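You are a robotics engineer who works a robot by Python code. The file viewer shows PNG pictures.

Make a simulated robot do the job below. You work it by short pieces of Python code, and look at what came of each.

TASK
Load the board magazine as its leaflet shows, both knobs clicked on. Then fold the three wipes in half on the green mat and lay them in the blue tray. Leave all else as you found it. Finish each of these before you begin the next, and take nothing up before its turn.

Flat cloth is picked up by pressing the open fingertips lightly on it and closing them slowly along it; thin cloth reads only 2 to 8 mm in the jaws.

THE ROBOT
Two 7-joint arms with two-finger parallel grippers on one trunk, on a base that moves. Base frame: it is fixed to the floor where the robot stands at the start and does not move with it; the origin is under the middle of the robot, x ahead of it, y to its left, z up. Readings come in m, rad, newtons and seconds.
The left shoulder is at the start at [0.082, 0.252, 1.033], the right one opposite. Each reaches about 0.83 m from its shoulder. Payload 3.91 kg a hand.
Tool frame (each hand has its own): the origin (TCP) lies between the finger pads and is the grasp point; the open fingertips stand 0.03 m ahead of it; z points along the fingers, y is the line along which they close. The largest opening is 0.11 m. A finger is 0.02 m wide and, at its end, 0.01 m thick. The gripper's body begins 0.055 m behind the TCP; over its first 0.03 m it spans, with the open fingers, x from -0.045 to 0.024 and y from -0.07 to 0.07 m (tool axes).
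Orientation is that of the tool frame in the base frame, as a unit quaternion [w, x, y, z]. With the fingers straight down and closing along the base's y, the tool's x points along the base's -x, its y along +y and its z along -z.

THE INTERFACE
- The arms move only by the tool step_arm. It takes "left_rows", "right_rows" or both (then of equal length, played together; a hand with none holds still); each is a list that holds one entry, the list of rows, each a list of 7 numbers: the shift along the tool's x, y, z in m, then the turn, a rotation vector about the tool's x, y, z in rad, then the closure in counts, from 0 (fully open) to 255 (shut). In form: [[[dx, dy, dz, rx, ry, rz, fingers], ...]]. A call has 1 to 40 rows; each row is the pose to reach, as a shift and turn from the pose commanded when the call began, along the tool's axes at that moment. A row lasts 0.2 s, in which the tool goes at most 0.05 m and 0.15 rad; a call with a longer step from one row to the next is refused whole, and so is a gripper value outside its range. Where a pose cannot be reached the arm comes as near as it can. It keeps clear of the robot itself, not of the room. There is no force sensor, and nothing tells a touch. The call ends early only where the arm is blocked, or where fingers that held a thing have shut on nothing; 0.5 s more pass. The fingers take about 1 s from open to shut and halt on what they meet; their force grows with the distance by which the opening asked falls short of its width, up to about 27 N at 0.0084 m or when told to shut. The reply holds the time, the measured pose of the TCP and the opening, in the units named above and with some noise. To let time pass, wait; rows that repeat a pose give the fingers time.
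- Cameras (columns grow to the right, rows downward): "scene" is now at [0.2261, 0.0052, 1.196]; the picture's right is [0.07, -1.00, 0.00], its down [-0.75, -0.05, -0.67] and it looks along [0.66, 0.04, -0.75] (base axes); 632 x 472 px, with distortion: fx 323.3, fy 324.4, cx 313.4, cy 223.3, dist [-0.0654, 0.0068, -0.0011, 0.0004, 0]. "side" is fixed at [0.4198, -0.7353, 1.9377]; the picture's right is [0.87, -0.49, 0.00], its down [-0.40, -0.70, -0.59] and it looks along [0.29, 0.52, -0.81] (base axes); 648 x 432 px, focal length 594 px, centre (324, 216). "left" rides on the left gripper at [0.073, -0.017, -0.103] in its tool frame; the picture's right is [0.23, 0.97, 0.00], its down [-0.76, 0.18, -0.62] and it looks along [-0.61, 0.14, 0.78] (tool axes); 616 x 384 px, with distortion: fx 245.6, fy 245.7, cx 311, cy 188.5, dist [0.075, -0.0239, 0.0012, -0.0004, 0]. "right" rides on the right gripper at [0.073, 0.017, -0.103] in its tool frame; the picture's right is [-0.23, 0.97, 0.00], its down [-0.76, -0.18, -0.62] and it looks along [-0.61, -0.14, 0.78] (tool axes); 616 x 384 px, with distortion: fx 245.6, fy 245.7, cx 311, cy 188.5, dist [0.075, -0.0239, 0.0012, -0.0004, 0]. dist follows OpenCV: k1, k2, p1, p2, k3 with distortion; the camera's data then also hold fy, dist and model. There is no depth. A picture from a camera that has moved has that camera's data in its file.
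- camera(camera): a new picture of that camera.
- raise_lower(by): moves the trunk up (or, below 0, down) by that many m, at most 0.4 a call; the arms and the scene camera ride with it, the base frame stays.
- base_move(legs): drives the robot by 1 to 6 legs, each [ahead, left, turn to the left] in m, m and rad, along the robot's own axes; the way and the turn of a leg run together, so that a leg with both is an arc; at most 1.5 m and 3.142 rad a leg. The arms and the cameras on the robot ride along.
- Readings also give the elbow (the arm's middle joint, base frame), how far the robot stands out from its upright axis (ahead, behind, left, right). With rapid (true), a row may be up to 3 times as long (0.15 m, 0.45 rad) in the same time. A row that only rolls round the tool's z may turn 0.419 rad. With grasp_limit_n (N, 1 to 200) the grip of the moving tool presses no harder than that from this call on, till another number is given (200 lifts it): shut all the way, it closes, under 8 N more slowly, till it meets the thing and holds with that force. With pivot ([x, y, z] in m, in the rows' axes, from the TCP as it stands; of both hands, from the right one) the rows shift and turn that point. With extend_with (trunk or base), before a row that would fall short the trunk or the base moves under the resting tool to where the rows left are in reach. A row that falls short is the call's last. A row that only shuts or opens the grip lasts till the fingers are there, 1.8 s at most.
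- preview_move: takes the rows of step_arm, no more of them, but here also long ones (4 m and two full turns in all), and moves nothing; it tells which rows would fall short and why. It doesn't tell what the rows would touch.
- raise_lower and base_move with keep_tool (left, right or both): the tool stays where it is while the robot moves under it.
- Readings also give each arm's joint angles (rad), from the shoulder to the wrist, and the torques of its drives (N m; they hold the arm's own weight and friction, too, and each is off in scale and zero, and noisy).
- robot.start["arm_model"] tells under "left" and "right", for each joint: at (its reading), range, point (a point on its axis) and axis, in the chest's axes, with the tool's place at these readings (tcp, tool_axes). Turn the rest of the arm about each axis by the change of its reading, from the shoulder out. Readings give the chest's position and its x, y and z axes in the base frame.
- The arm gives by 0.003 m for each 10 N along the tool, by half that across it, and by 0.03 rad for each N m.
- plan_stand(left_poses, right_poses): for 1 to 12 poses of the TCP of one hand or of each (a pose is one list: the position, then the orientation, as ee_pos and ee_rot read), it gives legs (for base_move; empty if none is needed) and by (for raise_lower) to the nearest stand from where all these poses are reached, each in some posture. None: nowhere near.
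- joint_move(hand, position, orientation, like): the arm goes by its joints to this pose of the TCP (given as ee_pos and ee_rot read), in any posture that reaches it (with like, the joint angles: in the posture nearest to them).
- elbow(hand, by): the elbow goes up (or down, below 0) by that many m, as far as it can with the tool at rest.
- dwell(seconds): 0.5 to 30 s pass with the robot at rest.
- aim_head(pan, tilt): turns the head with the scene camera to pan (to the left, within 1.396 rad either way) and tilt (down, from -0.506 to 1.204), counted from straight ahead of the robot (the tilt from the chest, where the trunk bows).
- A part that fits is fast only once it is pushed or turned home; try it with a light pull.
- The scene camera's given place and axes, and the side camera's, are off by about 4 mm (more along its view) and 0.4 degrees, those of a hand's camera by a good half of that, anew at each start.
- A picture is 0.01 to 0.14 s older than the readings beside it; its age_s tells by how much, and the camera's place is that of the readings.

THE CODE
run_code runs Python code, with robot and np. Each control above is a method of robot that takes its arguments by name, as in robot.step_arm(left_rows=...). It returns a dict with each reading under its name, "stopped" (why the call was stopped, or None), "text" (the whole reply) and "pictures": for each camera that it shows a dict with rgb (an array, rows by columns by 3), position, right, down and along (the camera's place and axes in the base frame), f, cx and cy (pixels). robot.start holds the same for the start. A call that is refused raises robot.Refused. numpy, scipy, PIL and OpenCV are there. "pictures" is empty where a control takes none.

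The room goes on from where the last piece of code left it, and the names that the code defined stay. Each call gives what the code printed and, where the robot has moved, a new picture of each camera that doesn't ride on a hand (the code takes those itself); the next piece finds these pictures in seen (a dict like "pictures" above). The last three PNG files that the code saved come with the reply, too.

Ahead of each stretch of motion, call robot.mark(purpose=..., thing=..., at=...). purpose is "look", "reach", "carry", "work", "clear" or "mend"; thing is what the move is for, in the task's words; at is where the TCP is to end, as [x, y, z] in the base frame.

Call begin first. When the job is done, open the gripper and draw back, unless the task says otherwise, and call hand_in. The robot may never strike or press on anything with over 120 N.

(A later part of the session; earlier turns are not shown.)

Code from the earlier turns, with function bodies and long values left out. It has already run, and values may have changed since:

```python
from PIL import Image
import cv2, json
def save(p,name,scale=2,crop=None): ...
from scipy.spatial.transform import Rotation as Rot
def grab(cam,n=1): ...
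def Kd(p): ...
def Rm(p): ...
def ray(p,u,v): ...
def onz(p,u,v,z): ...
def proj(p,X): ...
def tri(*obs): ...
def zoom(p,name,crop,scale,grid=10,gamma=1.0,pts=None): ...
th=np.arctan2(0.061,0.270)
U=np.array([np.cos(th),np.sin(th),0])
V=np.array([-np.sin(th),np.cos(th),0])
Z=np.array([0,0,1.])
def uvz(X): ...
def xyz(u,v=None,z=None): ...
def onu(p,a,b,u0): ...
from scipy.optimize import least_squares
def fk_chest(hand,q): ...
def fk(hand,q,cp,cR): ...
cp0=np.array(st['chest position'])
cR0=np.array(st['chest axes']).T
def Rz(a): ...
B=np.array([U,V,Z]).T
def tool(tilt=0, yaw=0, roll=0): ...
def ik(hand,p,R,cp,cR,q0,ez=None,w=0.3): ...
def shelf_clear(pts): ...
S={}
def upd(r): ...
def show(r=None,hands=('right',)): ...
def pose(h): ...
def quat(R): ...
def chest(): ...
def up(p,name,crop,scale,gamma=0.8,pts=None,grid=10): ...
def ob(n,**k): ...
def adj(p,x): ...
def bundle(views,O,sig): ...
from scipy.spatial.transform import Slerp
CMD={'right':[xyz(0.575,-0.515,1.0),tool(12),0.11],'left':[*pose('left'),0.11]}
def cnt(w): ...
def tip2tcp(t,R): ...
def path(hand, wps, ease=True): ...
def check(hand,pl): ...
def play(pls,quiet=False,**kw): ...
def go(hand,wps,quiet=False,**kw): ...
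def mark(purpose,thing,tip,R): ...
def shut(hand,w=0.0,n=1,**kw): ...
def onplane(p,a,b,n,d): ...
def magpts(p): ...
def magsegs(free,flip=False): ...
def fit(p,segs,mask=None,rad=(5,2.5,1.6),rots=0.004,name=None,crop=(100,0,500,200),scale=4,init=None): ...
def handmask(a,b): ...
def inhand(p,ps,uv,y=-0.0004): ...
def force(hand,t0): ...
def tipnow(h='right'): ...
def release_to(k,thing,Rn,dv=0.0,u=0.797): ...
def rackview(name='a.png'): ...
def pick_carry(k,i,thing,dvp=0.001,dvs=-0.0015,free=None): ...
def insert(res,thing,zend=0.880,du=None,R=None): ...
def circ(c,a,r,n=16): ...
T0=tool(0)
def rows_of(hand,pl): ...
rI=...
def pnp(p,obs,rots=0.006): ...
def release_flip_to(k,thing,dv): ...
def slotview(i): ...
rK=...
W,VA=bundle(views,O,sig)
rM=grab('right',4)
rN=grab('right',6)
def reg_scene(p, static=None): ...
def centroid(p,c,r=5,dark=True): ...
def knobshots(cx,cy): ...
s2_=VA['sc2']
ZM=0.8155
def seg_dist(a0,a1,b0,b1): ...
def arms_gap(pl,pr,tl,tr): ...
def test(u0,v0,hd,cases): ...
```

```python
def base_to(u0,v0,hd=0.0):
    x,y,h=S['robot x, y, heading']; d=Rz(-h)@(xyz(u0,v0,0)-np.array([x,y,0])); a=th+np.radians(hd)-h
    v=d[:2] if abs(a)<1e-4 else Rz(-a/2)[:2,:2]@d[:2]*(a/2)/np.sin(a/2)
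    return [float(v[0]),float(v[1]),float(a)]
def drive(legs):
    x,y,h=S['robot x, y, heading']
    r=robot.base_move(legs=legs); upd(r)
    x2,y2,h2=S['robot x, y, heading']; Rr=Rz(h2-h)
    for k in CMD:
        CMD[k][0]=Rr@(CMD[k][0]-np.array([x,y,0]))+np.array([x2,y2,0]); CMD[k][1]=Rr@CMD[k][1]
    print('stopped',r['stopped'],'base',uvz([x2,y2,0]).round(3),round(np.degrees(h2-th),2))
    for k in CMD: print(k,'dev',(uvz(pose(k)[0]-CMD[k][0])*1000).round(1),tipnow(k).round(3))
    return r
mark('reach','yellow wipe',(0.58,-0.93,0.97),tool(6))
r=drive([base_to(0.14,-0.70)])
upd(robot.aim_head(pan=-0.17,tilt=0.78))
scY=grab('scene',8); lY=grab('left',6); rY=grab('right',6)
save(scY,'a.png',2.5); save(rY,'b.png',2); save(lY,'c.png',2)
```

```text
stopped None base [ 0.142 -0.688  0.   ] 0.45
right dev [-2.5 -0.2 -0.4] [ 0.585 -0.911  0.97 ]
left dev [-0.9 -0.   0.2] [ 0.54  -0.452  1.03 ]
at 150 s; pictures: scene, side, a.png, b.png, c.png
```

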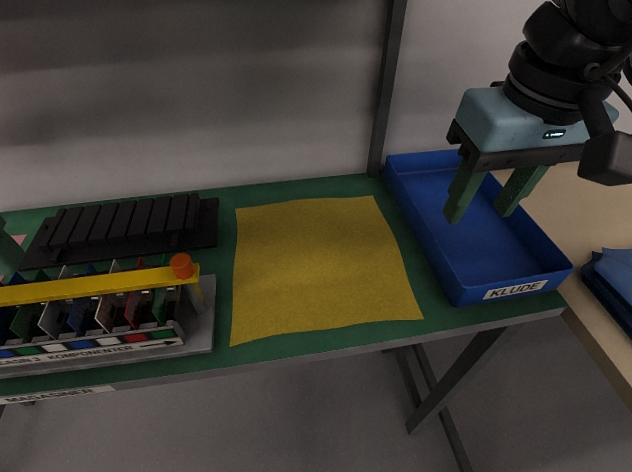

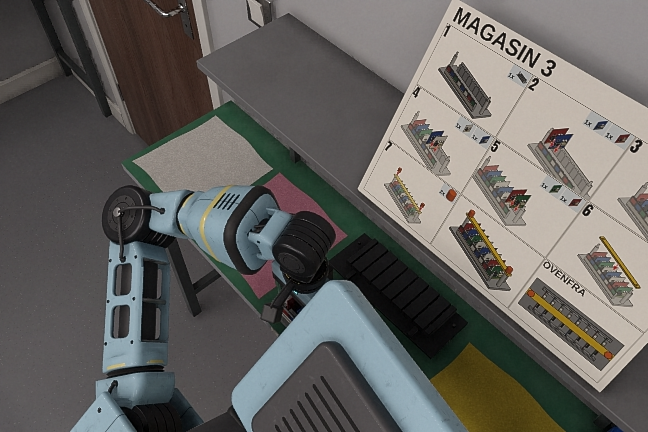

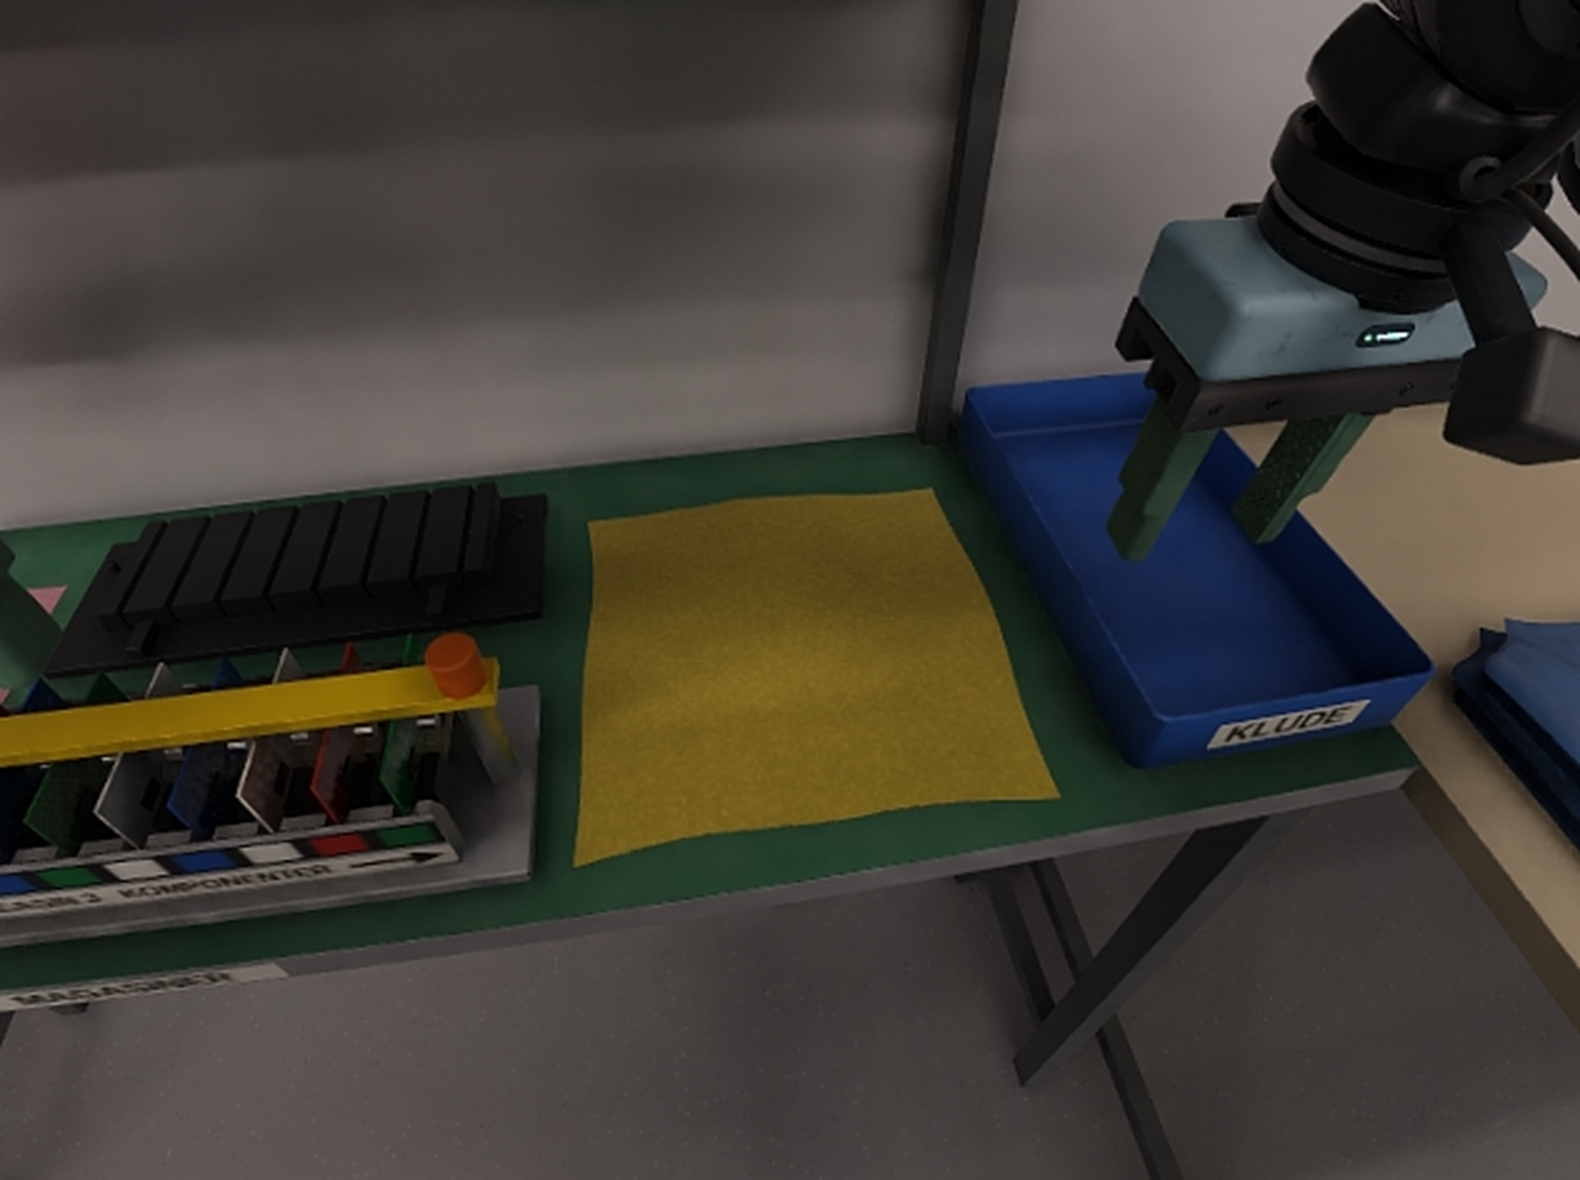

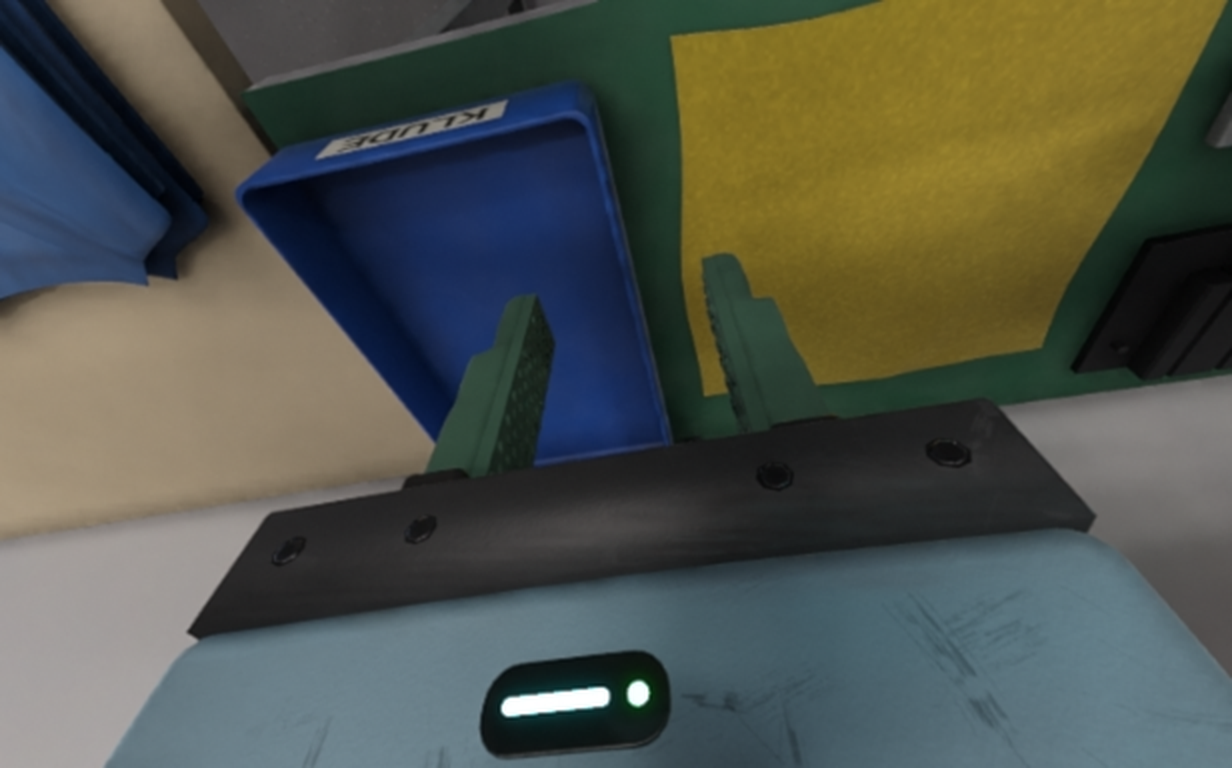

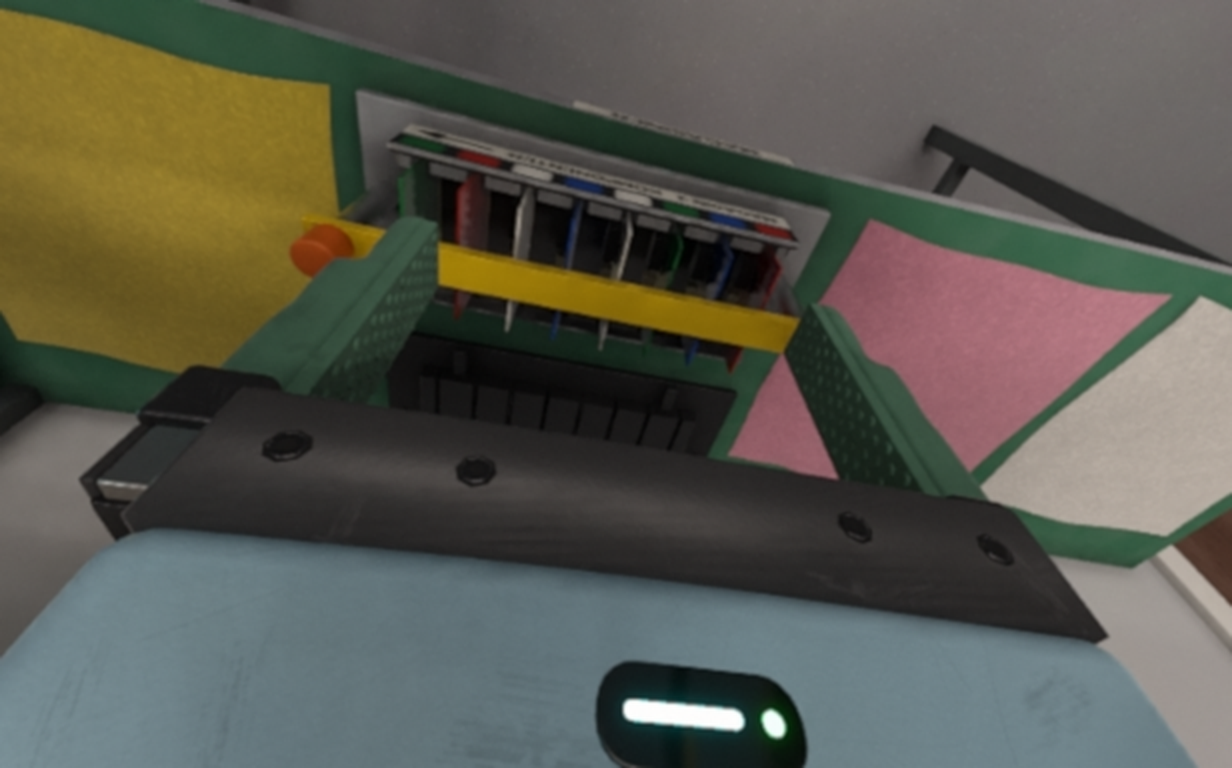

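```python
def topdown(p,ur,vr,z=0.817,res=0.0005,gamma=0.75):
    us=np.arange(ur[1],ur[0],-res); vs=np.arange(vr[1],vr[0],-res)
    UU,VV=np.meshgrid(us,vs,indexing='ij'); X=UU[...,None]*U+VV[...,None]*V+z*Z
    Xc=(X.reshape(-1,3)-np.array(p['position']))@Rm(p).T; K,d=Kd(p)
    x=Xc[:,0]/Xc[:,2]; y=Xc[:,1]/Xc[:,2]; r2=x*x+y*y; k=1+d[0]*r2+d[1]*r2*r2
    xd=x*k+2*d[2]*x*y+d[3]*(r2+2*x*x); yd=y*k+d[2]*(r2+2*y*y)+2*d[3]*x*y
    mx=K[0,0]*xd+K[0,2]; my=K[1,1]*yd+K[1,2]; bad=(Xc[:,2]<=0.01)|(r2>2.8); mx[bad]=-9
    a=cv2.remap(p['rgb'],mx.reshape(UU.shape).astype(np.float32),my.reshape(UU.shape).astype(np.float32),cv2.INTER_CUBIC)
    a=(255*(a/255.)**gamma).astype(np.uint8)
    for u in np.arange(np.ceil(ur[0]/.02)*.02,ur[1],.02):
        Y=int((ur[1]-u)/res); cv2.putText(a,'%.2f'%u,(2,Y+4),0,0.36,(0,255,255),1)
        for v in np.arange(np.ceil(vr[0]/.02)*.02,vr[1],.02): cv2.circle(a,(int((vr[1]-v)/res),Y),1,(0,255,255),-1)
    for v in np.arange(np.ceil(vr[0]/.02)*.02,vr[1],.02): cv2.putText(a,'%d'%round(v*100),(int((vr[1]-v)/res)-12,12),0,0.36,(0,255,255),1)
    return a
def maps(ps,ur,vr,name='a.png',**k): Image.fromarray(np.hstack([topdown(p,ur,vr,**k) for p in ps])).save(name)
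for nm,p,L_ in(('scene',scY,[(229.5,346.5),(235,208.5),(373,195.5),(423.5,319)]),('right',rY,[(335.5,18),(351.8,198.3),(521,174)]),('left',lY,[(164.7,42.5),(9,169.5)])):
    print(nm,[uvz(onz(p,*uv,.8165)).round(4).tolist() for uv in L_])
for uv,n in(((179,45.5),'magFR'),((415,106.5),'magFL')): print(n,uvz(onz(lY,*uv,W[n][2])).round(4),uvz(W[n]).round(4))
print('scene mag',uvz(onz(scY,211.5,350,W['magFR'][2])).round(4))
pL,RL=pose('left')
def f(x):
    P=[pL+RL@(np.array([a*.009,b,.03])+x[:3]) for a,b in((1,.056),(-1,.056),(1,-.056),(-1,-.056))]
    return (proj(lY,P)-np.array([(405,153),(392,176),(218.5,112.5),(219,141.5)])).ravel()
s=least_squares(f,[0,0,0.]); print('left finger offset',s.x.round(4),s.fun.round(1))
maps([scY,rY],(0.52,0.88),(-0.98,-0.6),res=0.0005)
```

```text
scene [[0.5566, -0.6253, 0.8165], [0.8118, -0.6317, 0.8165], [0.8058, -0.8842, 0.8165], [0.5521, -0.8765, 0.8165]]
right [[0.5524, -0.8772, 0.8165], [0.8023, -0.8864, 0.8165], [0.8077, -0.6383, 0.8165]]
left [[0.5585, -0.6267, 0.8165], [0.8105, -0.8853, 0.8165]]
magFR [ 0.5544 -0.6061  0.828 ] [ 0.556  -0.6079  0.828 ]
magFL [ 0.5523 -0.3032  0.8278] [ 0.5572 -0.3052  0.8278]
scene mag [ 0.5498 -0.6061  0.828 ]
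left finger offset [0.0008 0.0012 0.0008] [-0.1 -0.2  0.2 -0.1  0.1  0.3 -0.2  0. ]
at 150 s; pictures: a.png
```

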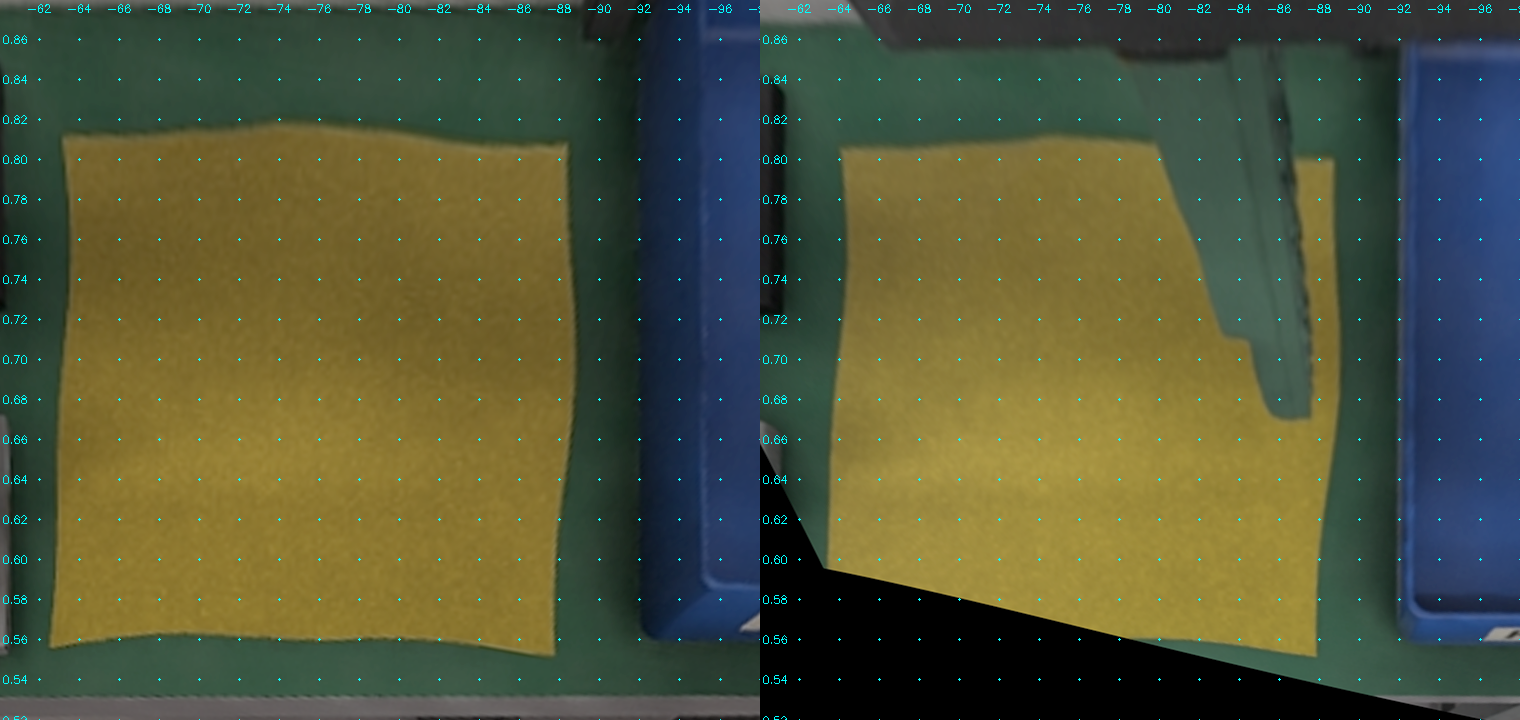

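```python
def check2(pls):
    n=max(len(v) for v in pls.values()); pls={h:v+[v[-1]]*(n-len(v)) for h,v in pls.items()}
    cp,cR=chest(); q={h:np.array(S[h+'_joint angles']) for h in pls}; gap=9; sh=9; er=0
    for k in list(range(0,n,2))+[n-1]:
        P={}
        for h in pls:
            q[h],e,P[h]=ik(h,pls[h][k][0],pls[h][k][1],cp,cR,q[h],min(S[h+'_elbow'][2],1.1),w=0.1); er=max(er,e); sh=min(sh,shelf_clear(P[h]))
        gap=min(gap,arms_gap(P['left'],P['right'],pls['left'][k][0],pls['right'][k][0]))
    txt=robot.preview_move(**{h+'_rows':[rows_of(h,v[:40])] for h,v in pls.items()})['text']
    print('rows',n,'gap',round(gap,3),'shelf',round(sh,3),'err',round(er,4),'|',txt)
    return 'every row is in reach' in txt and 'short' not in txt and sh>0.004
def stretch(pl,hand,n):
    # resample a row list to n rows
    full=[tuple(CMD[hand])]+pl; ts=np.arange(len(full)); sl=Slerp(ts,Rot.from_matrix([f[1] for f in full])); Pp=np.array([f[0] for f in full]); ws=[f[2] for f in full]
    return [(np.array([np.interp(t,ts,Pp[:,i]) for i in range(3)]),sl(t).as_matrix(),float(np.interp(t,ts,ws))) for t in np.linspace(0,ts[-1],n+1)[1:]]
for h in CMD: CMD[h][:2]=pose(h)
WO=0.036
gR=(0.780,-0.8605); gL=(0.574,-0.852)
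plr=path('right',[((0.62,-0.905,0.935),tool(6),0.045,0.15),((0.755,-0.872,0.89),tool(2),WO,0.15),((*gR,0.85),T0,None,0.08)])
pll=path('left',[((0.548,-0.62,0.975),tool(6),0.06,0.2),((0.565,-0.80,0.905),tool(3),WO,0.18),((*gL,0.85),T0,None,0.1)])
pls={'right':stretch(plr,'right',len(pll)-2),'left':pll}
if check2(pls):
    mark('reach','yellow wipe',(*gR,0.85),T0); play(pls)
    lY=grab('left',5); rY=grab('right',5)
    Image.fromarray(np.hstack([lY['rgb'][:250,130:480],rY['rgb'][:250,130:480]])).resize((1400,500),Image.LANCZOS).save('a.png')
    maps([lY,rY],(0.52,0.86),(-0.94,-0.76),name='b.png')
```

```text
rows 15 gap 0.011 shelf 0.026 err 0.0 | left hand would fall short: row 15 (row 15: the arm would meet the robot's body; short by 0.01 m and 0.0 rad; the last pose is in reach with the trunk moved by 0.1 m; with extend_with the robot looks for a place from which the rows are in reach)
at 150 s; pictures: scene, side
```

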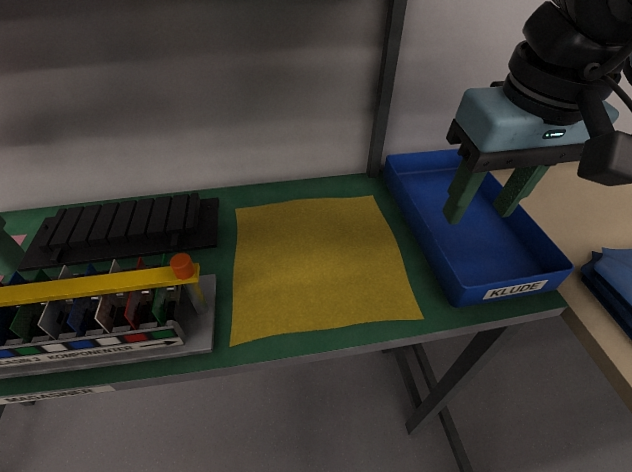

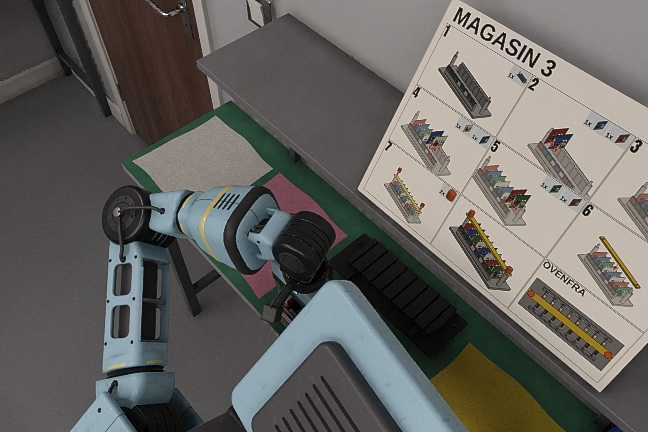

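```python
def test_stand(u0,v0,hd,seq):
    x,y,h=S['robot x, y, heading']; Rr=Rz(h-(th+np.radians(hd))); o=xyz(u0,v0,0); o2=np.array([x,y,0])
    pls={k:[(Rr@(tip2tcp(s[k][0],s[k][1])-o)+o2,Rr@s[k][1],0.036) for s in seq] for k in seq[0]}
    return robot.preview_move(**{k+'_rows':[rows_of(k,v)] for k,v in pls.items()})['text']
def both(v,z,tl=0,tr=0,far='right',un=0.574,uf=0.78):
    near='left' if far=='right' else 'right'
    return {near:((un,v,z),tool(tl)),far:((uf,v,z),tool(tr))}
fold=[both(-.80,.9),both(-.855,.823),both(-.78,.9,5,5),both(-.68,.84,10,10)]
tray=[both(-.9,.95,10,15),both(-1.04,.98,10,15),both(-1.04,.95,10,10),both(-.95,.83,5,5)]
for st_ in((0.142,-0.74,0),(0.15,-0.77,0),(0.18,-0.72,-5)): print('fold',st_,test_stand(*st_,fold)[:330])
for st_ in((0.14,-0.85,0),(0.16,-0.84,-10),(0.2,-0.84,-15),(0.22,-0.82,-20)): print('tray',st_,test_stand(*st_,tray)[:330])
```

```text
fold (0.142, -0.74, 0) every row is in reach
fold (0.15, -0.77, 0) every row is in reach
fold (0.18, -0.72, -5) every row is in reach
tray (0.14, -0.85, 0) left hand would fall short: row 2, 3, 4 (row 2: the arm would meet the robot's body; short by 0.049 m and 0.0 rad; another posture of the arm reaches the last pose; with extend_with the robot looks for a place from which the rows are in reach)
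tray (0.16, -0.84, -10) every row is in reach
tray (0.2, -0.84, -15) every row is in reach
tray (0.22, -0.82, -20) every row is in reach
at 150 s; pictures: scene, side
```

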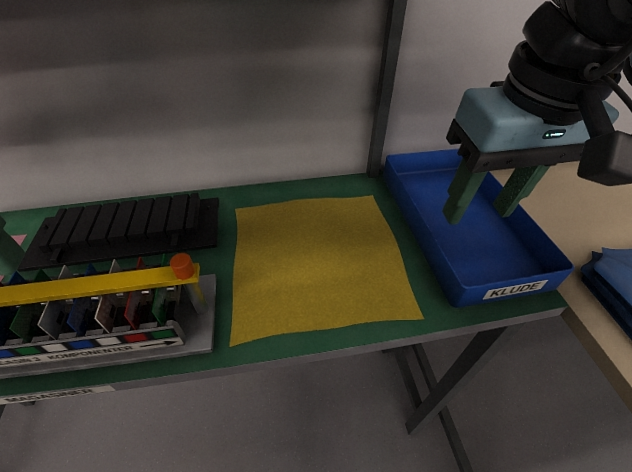

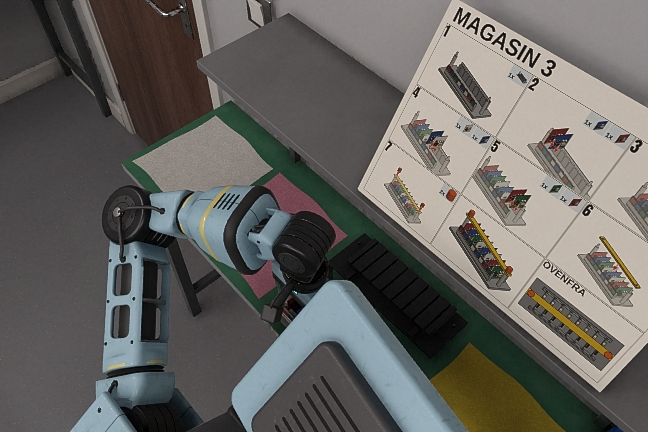

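```python
mark('reach','yellow wipe',(*gR,0.85),T0)
r=drive([base_to(0.148,-0.758)])
for h in CMD: CMD[h][:2]=pose(h)
plr=path('right',[((0.62,-0.955,0.935),tool(6),0.045,0.15),((0.755,-0.875,0.895),tool(2),WO,0.15),((*gR,0.85),T0,None,0.08)])
pll=path('left',[((0.548,-0.65,0.975),tool(6),0.06,0.17),((0.565,-0.80,0.905),tool(3),WO,0.16),((*gL,0.85),T0,None,0.1)])
pls={'right':stretch(plr,'right',len(pll)-2),'left':pll}
if check2(pls):
    play(pls)
    lY=grab('left',5); rY=grab('right',5)
    Image.fromarray(np.hstack([lY['rgb'][:250,130:480],rY['rgb'][:250,130:480]])).resize((1400,500),Image.LANCZOS).save('a.png')
    maps([lY,rY],(0.52,0.86),(-0.94,-0.76),name='b.png')
```

```text
stopped None base [ 0.15  -0.755  0.   ] -0.13
right dev [-2.1 -2.5 -0.1] [ 0.589 -0.982  0.969]
left dev [-2.8 -2.8  0.1] [ 0.55  -0.522  1.03 ]
rows 15 gap 0.024 shelf 0.025 err 0.0 | every row is in reach
t 155.4 stopped None
right tcp [ 0.7798 -0.8604  0.88  ] tip [ 0.7799 -0.8603  0.85  ] w 0.035 elbow [ 0.556 -1.072  1.045] q [2.197, 0.278, -1.506, 1.134, -1.574, 1.648, -2.29] tq [19.95, 0.66, 7.87, 0.49, -0.02, 0.02, 0.09]
left tcp [ 0.5741 -0.8518  0.8796] tip [ 0.5742 -0.8517  0.8496] w 0.0357 elbow [ 0.552 -0.547  1.109] q [2.41, -0.035, -1.712, 1.593, 1.813, -1.422, 1.599] tq [21.82, 1.23, 4.92, -1.06, -0.09, -0.1, 0.15]
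 dev mm [-0.2  0.1  0. ] deg [ 0.08 -0.35  0.13]
 dev mm [ 0.1  0.2 -0.4] deg [ 0.1  -0.13  0.13]
at 155 s; pictures: scene, side, a.png, b.png
```

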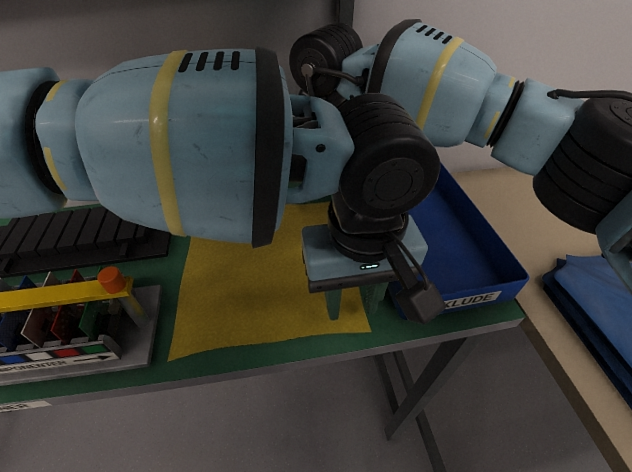

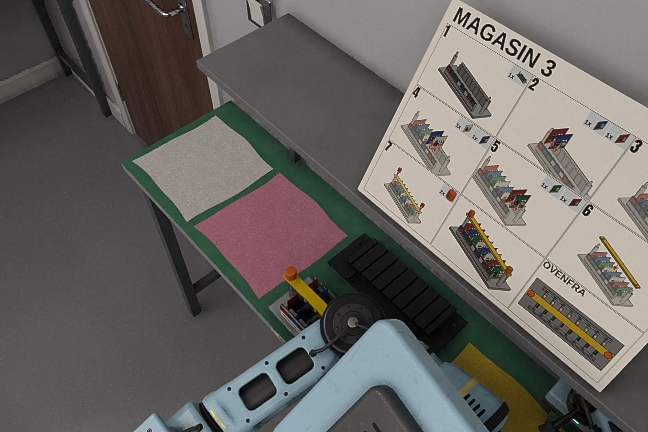

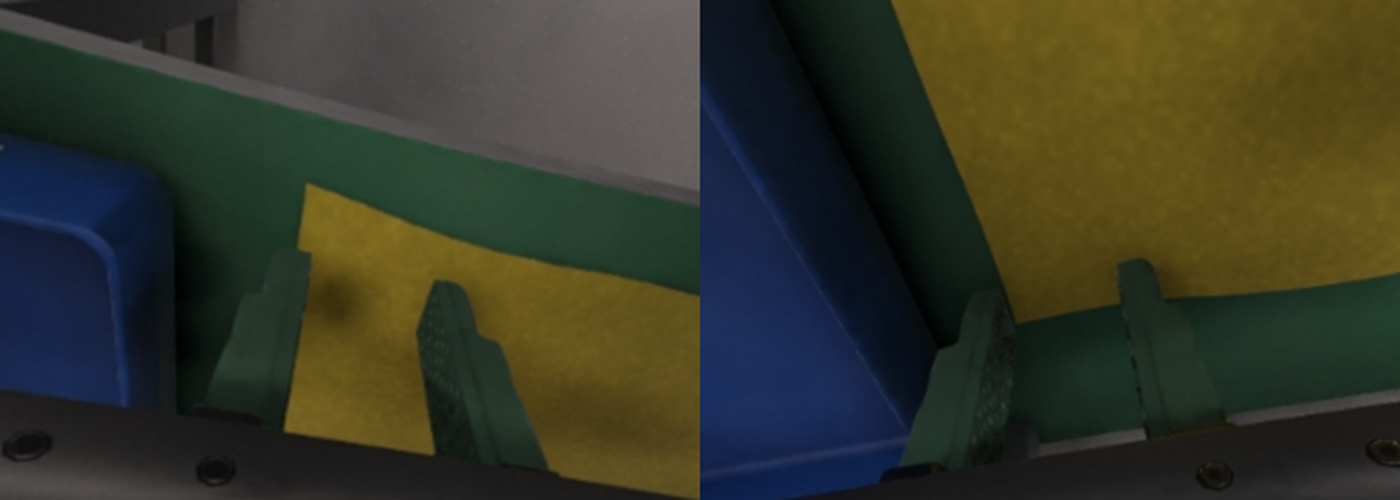

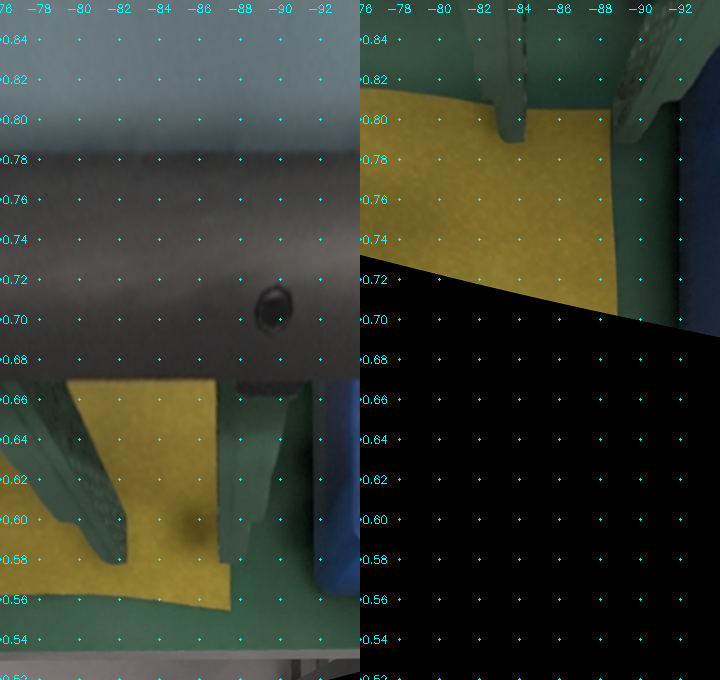

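```python
gR=(0.781,-0.8595); gL=(0.576,-0.850)
TQ={h:np.array(S[h+'_joint torques']) for h in CMD}
def go2(wl,wr,quiet=False,**kw):
    a=path('left',wl); b=path('right',wr); n=max(len(a),len(b))
    if len(a)!=len(b): a=stretch(a,'left',n); b=stretch(b,'right',n)
    return play({'left':a,'right':b},quiet=True,**kw)
def brief():
    for h in('left','right'):
        p,R=pose(h); print(h,'tip',uvz(p+.03*R[:,2]).round(4),'dev',(uvz(p-CMD[h][0])*1000).round(1),'F',force(h,TQ[h]),'w',S[h+'_grip_width'],'elb',round(S[h+'_elbow'][2],3))
    print('t',S['clock'],S['stopped'])
mark('reach','yellow wipe',(*gR,0.8235),T0)
r=go2([((*gL,0.832),None,None,0.05),((*gL,0.822),None,None,0.02)],[((*gR,0.8335),None,None,0.05),((*gR,0.8235),None,None,0.02)]); brief()
def hands(name='a.png',n=3):
    l=grab('left',n); r=grab('right',n)
    a=np.hstack([l['rgb'][:230,160:460],r['rgb'][:230,160:460]]); a=(255*(a/255.)**0.75).astype(np.uint8)
    Image.fromarray(a).resize((1500,575),Image.LANCZOS).save(name); return l,r
l,r_=hands()
```

```text
left tip [ 0.5767 -0.8494  0.8222] dev [0.6 0.6 0.2] F [ 1.  -0.9 -0. ] w 0.0357 elb 1.093
right tip [ 0.7811 -0.8589  0.8232] dev [-0.1  0.6 -0.3] F [-0.4 -0.4  0.8] w 0.035 elb 1.032
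t 156.7 None
at 157 s; pictures: scene, side, a.png
```

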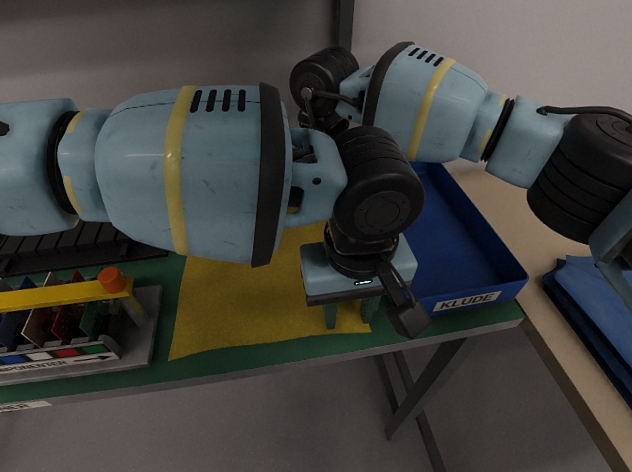

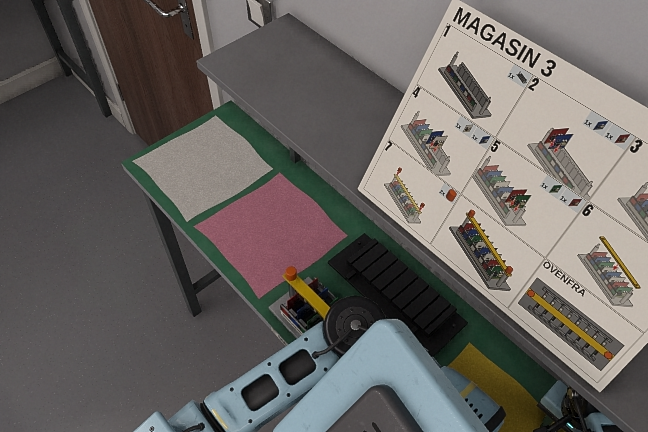

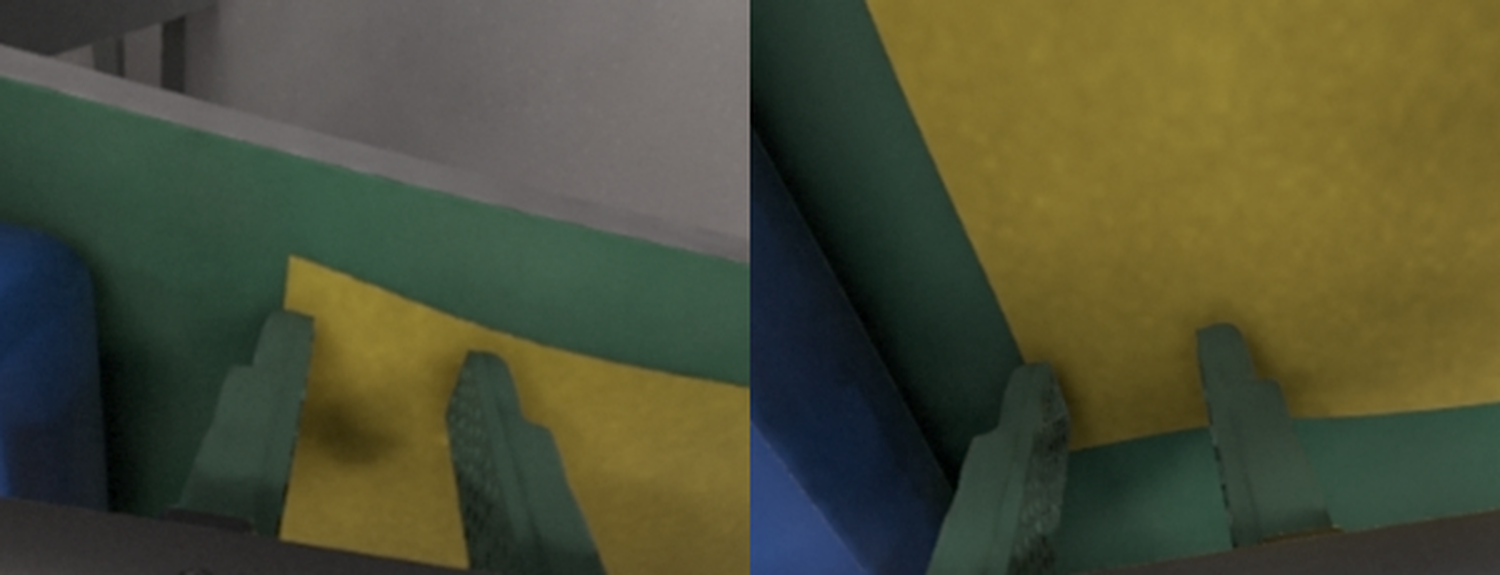

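```python
TQ={h:np.array(S[h+'_joint torques']) for h in CMD}
r=go2([((*gL,0.8185),None,None,0.015)],[((*gR,0.8205),None,None,0.015)]); brief()
```

```text
left tip [ 0.5769 -0.8495  0.8219] dev [0.7 0.5 3.4] F [-1.   2.7  7.8] w 0.0357 elb 1.093
right tip [ 0.7807 -0.8586  0.8208] dev [-0.5  0.9  0.3] F [0.5 0.2 0.1] w 0.035 elb 1.03
t 157.5 None
at 158 s; pictures: scene, side
```

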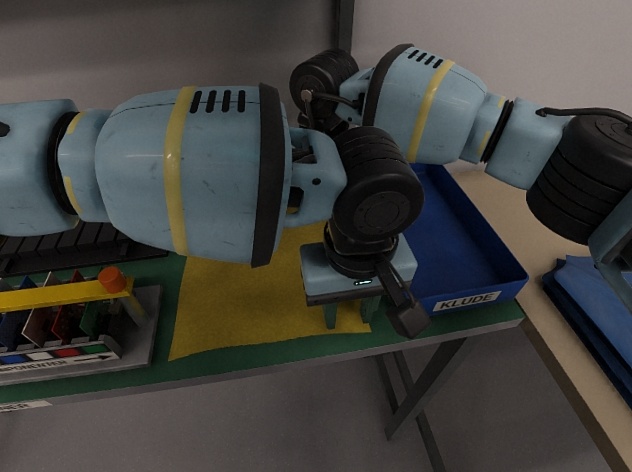

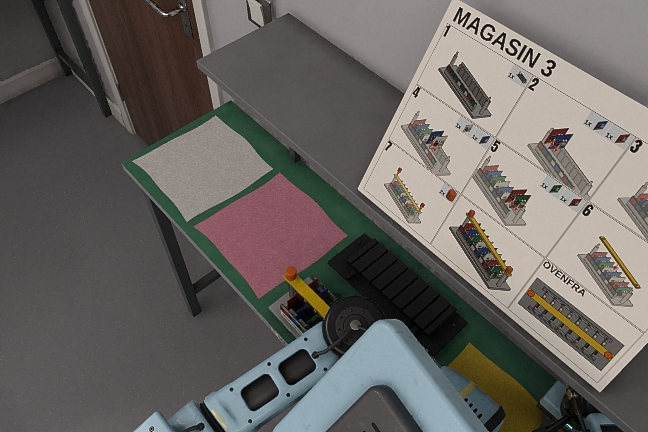

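```python
r=go2([((*gL,0.8203),None,None,0.015)],[((*gR,0.8178),None,None,0.015)]); brief()
```

```text
left tip [ 0.5768 -0.8495  0.822 ] dev [0.6 0.6 1.7] F [-0.4  2.3  4.7] w 0.0357 elb 1.093
right tip [ 0.7808 -0.8588  0.8204] dev [-0.4  0.7  2.6] F [-2.7 -1.5  5.2] w 0.035 elb 1.03
t 157.9 None
at 158 s; pictures: scene, side
```

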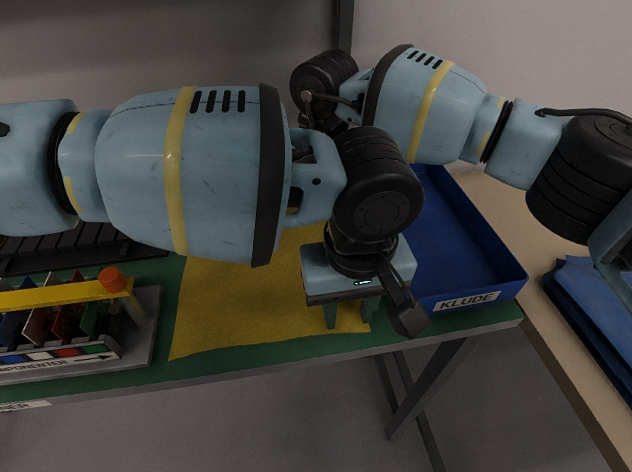

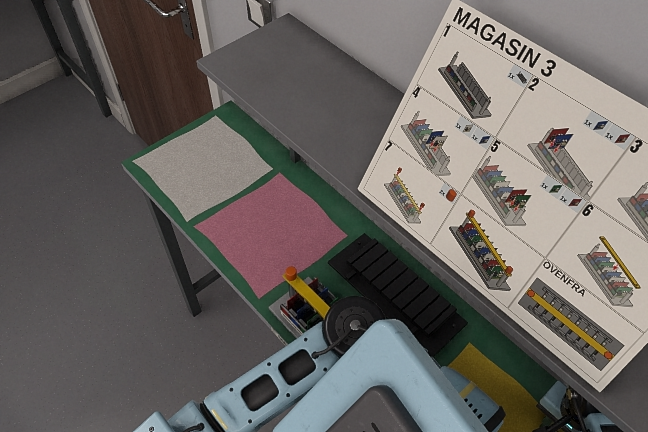

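```python
def slowshut(hs=('left','right'),step=0.005):
    pls={}
    for h in hs:
        p,R,w=CMD[h]; ws=list(np.arange(w-step,0.004,-step))+[0,0]; pls[h]=[(p,R,float(x)) for x in ws]
    return play(pls,quiet=True)
r=slowshut(); brief()
l,r_=hands()
s_=grab('scene',4); zoom(s_,'b.png',(150,220,450,380),4,gamma=0.7,grid=0)
```

```text
left tip [ 0.5763 -0.8499  0.822 ] dev [0.4 0.2 1.7] F [-0.6  1.1  2.9] w 0.0 elb 1.091
right tip [ 0.7808 -0.8592  0.8204] dev [-0.3  0.3  2.6] F [ 0.2 -0.4  3.4] w 0.0 elb 1.03
t 161.1 None
at 161 s; pictures: scene, side, a.png, b.png
```

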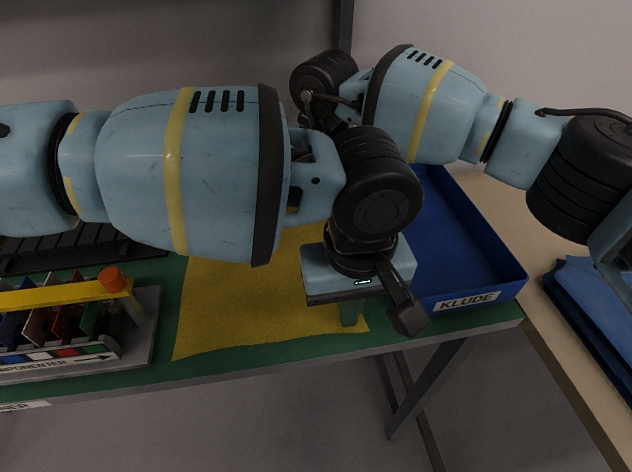

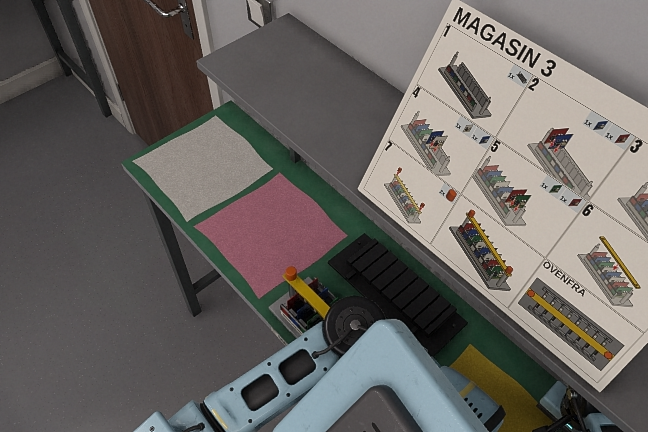

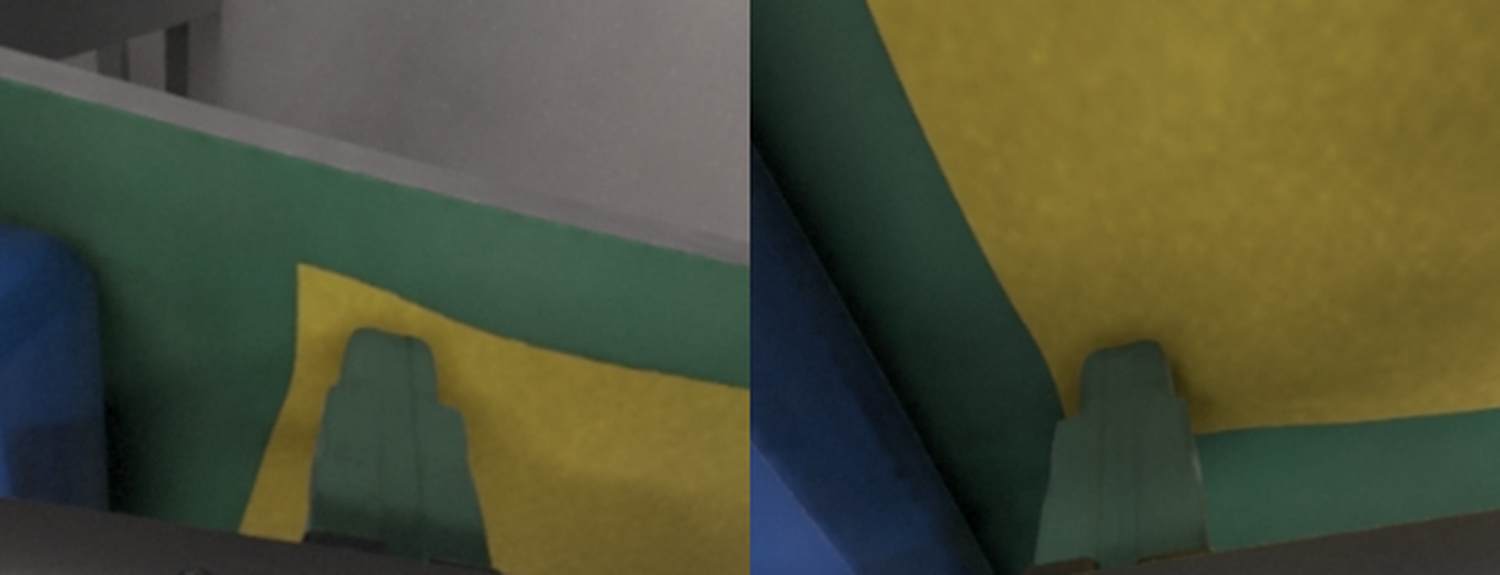

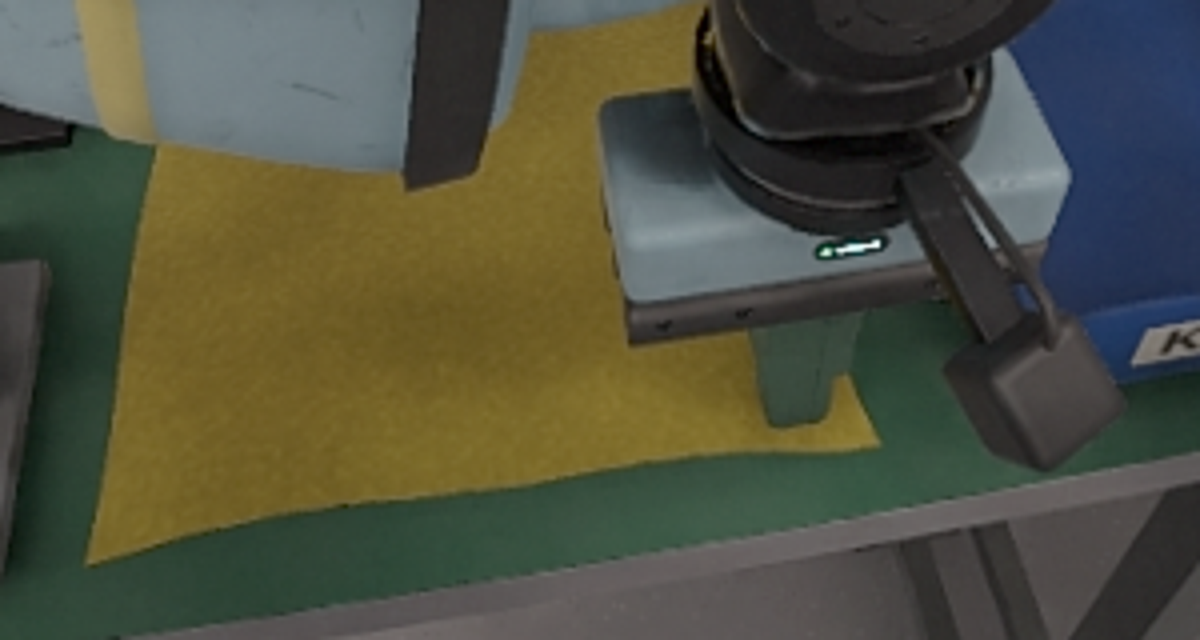

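```python
mark('work','yellow wipe',(gR[0],gR[1]+0.004,0.845),T0)
r=go2([((gL[0],gL[1]+0.004,0.846),None,None,0.04)],[((gR[0],gR[1]+0.004,0.8445),None,None,0.04)]); brief()
l,r_=hands()
s_=grab('scene',4); zoom(s_,'b.png',(150,220,450,380),4,gamma=0.7,grid=0)
```

```text
left tip [ 0.5765 -0.846   0.8464] dev [0.6 0.  0.4] F [-1.4  0.9  1.6] w 0.0 elb 1.107
right tip [ 0.7809 -0.8548  0.8449] dev [-0.2  0.7  0.4] F [-1.  -0.6  1. ] w 0.0 elb 1.043
t 162.4 None
at 162 s; pictures: scene, side, a.png, b.png
```

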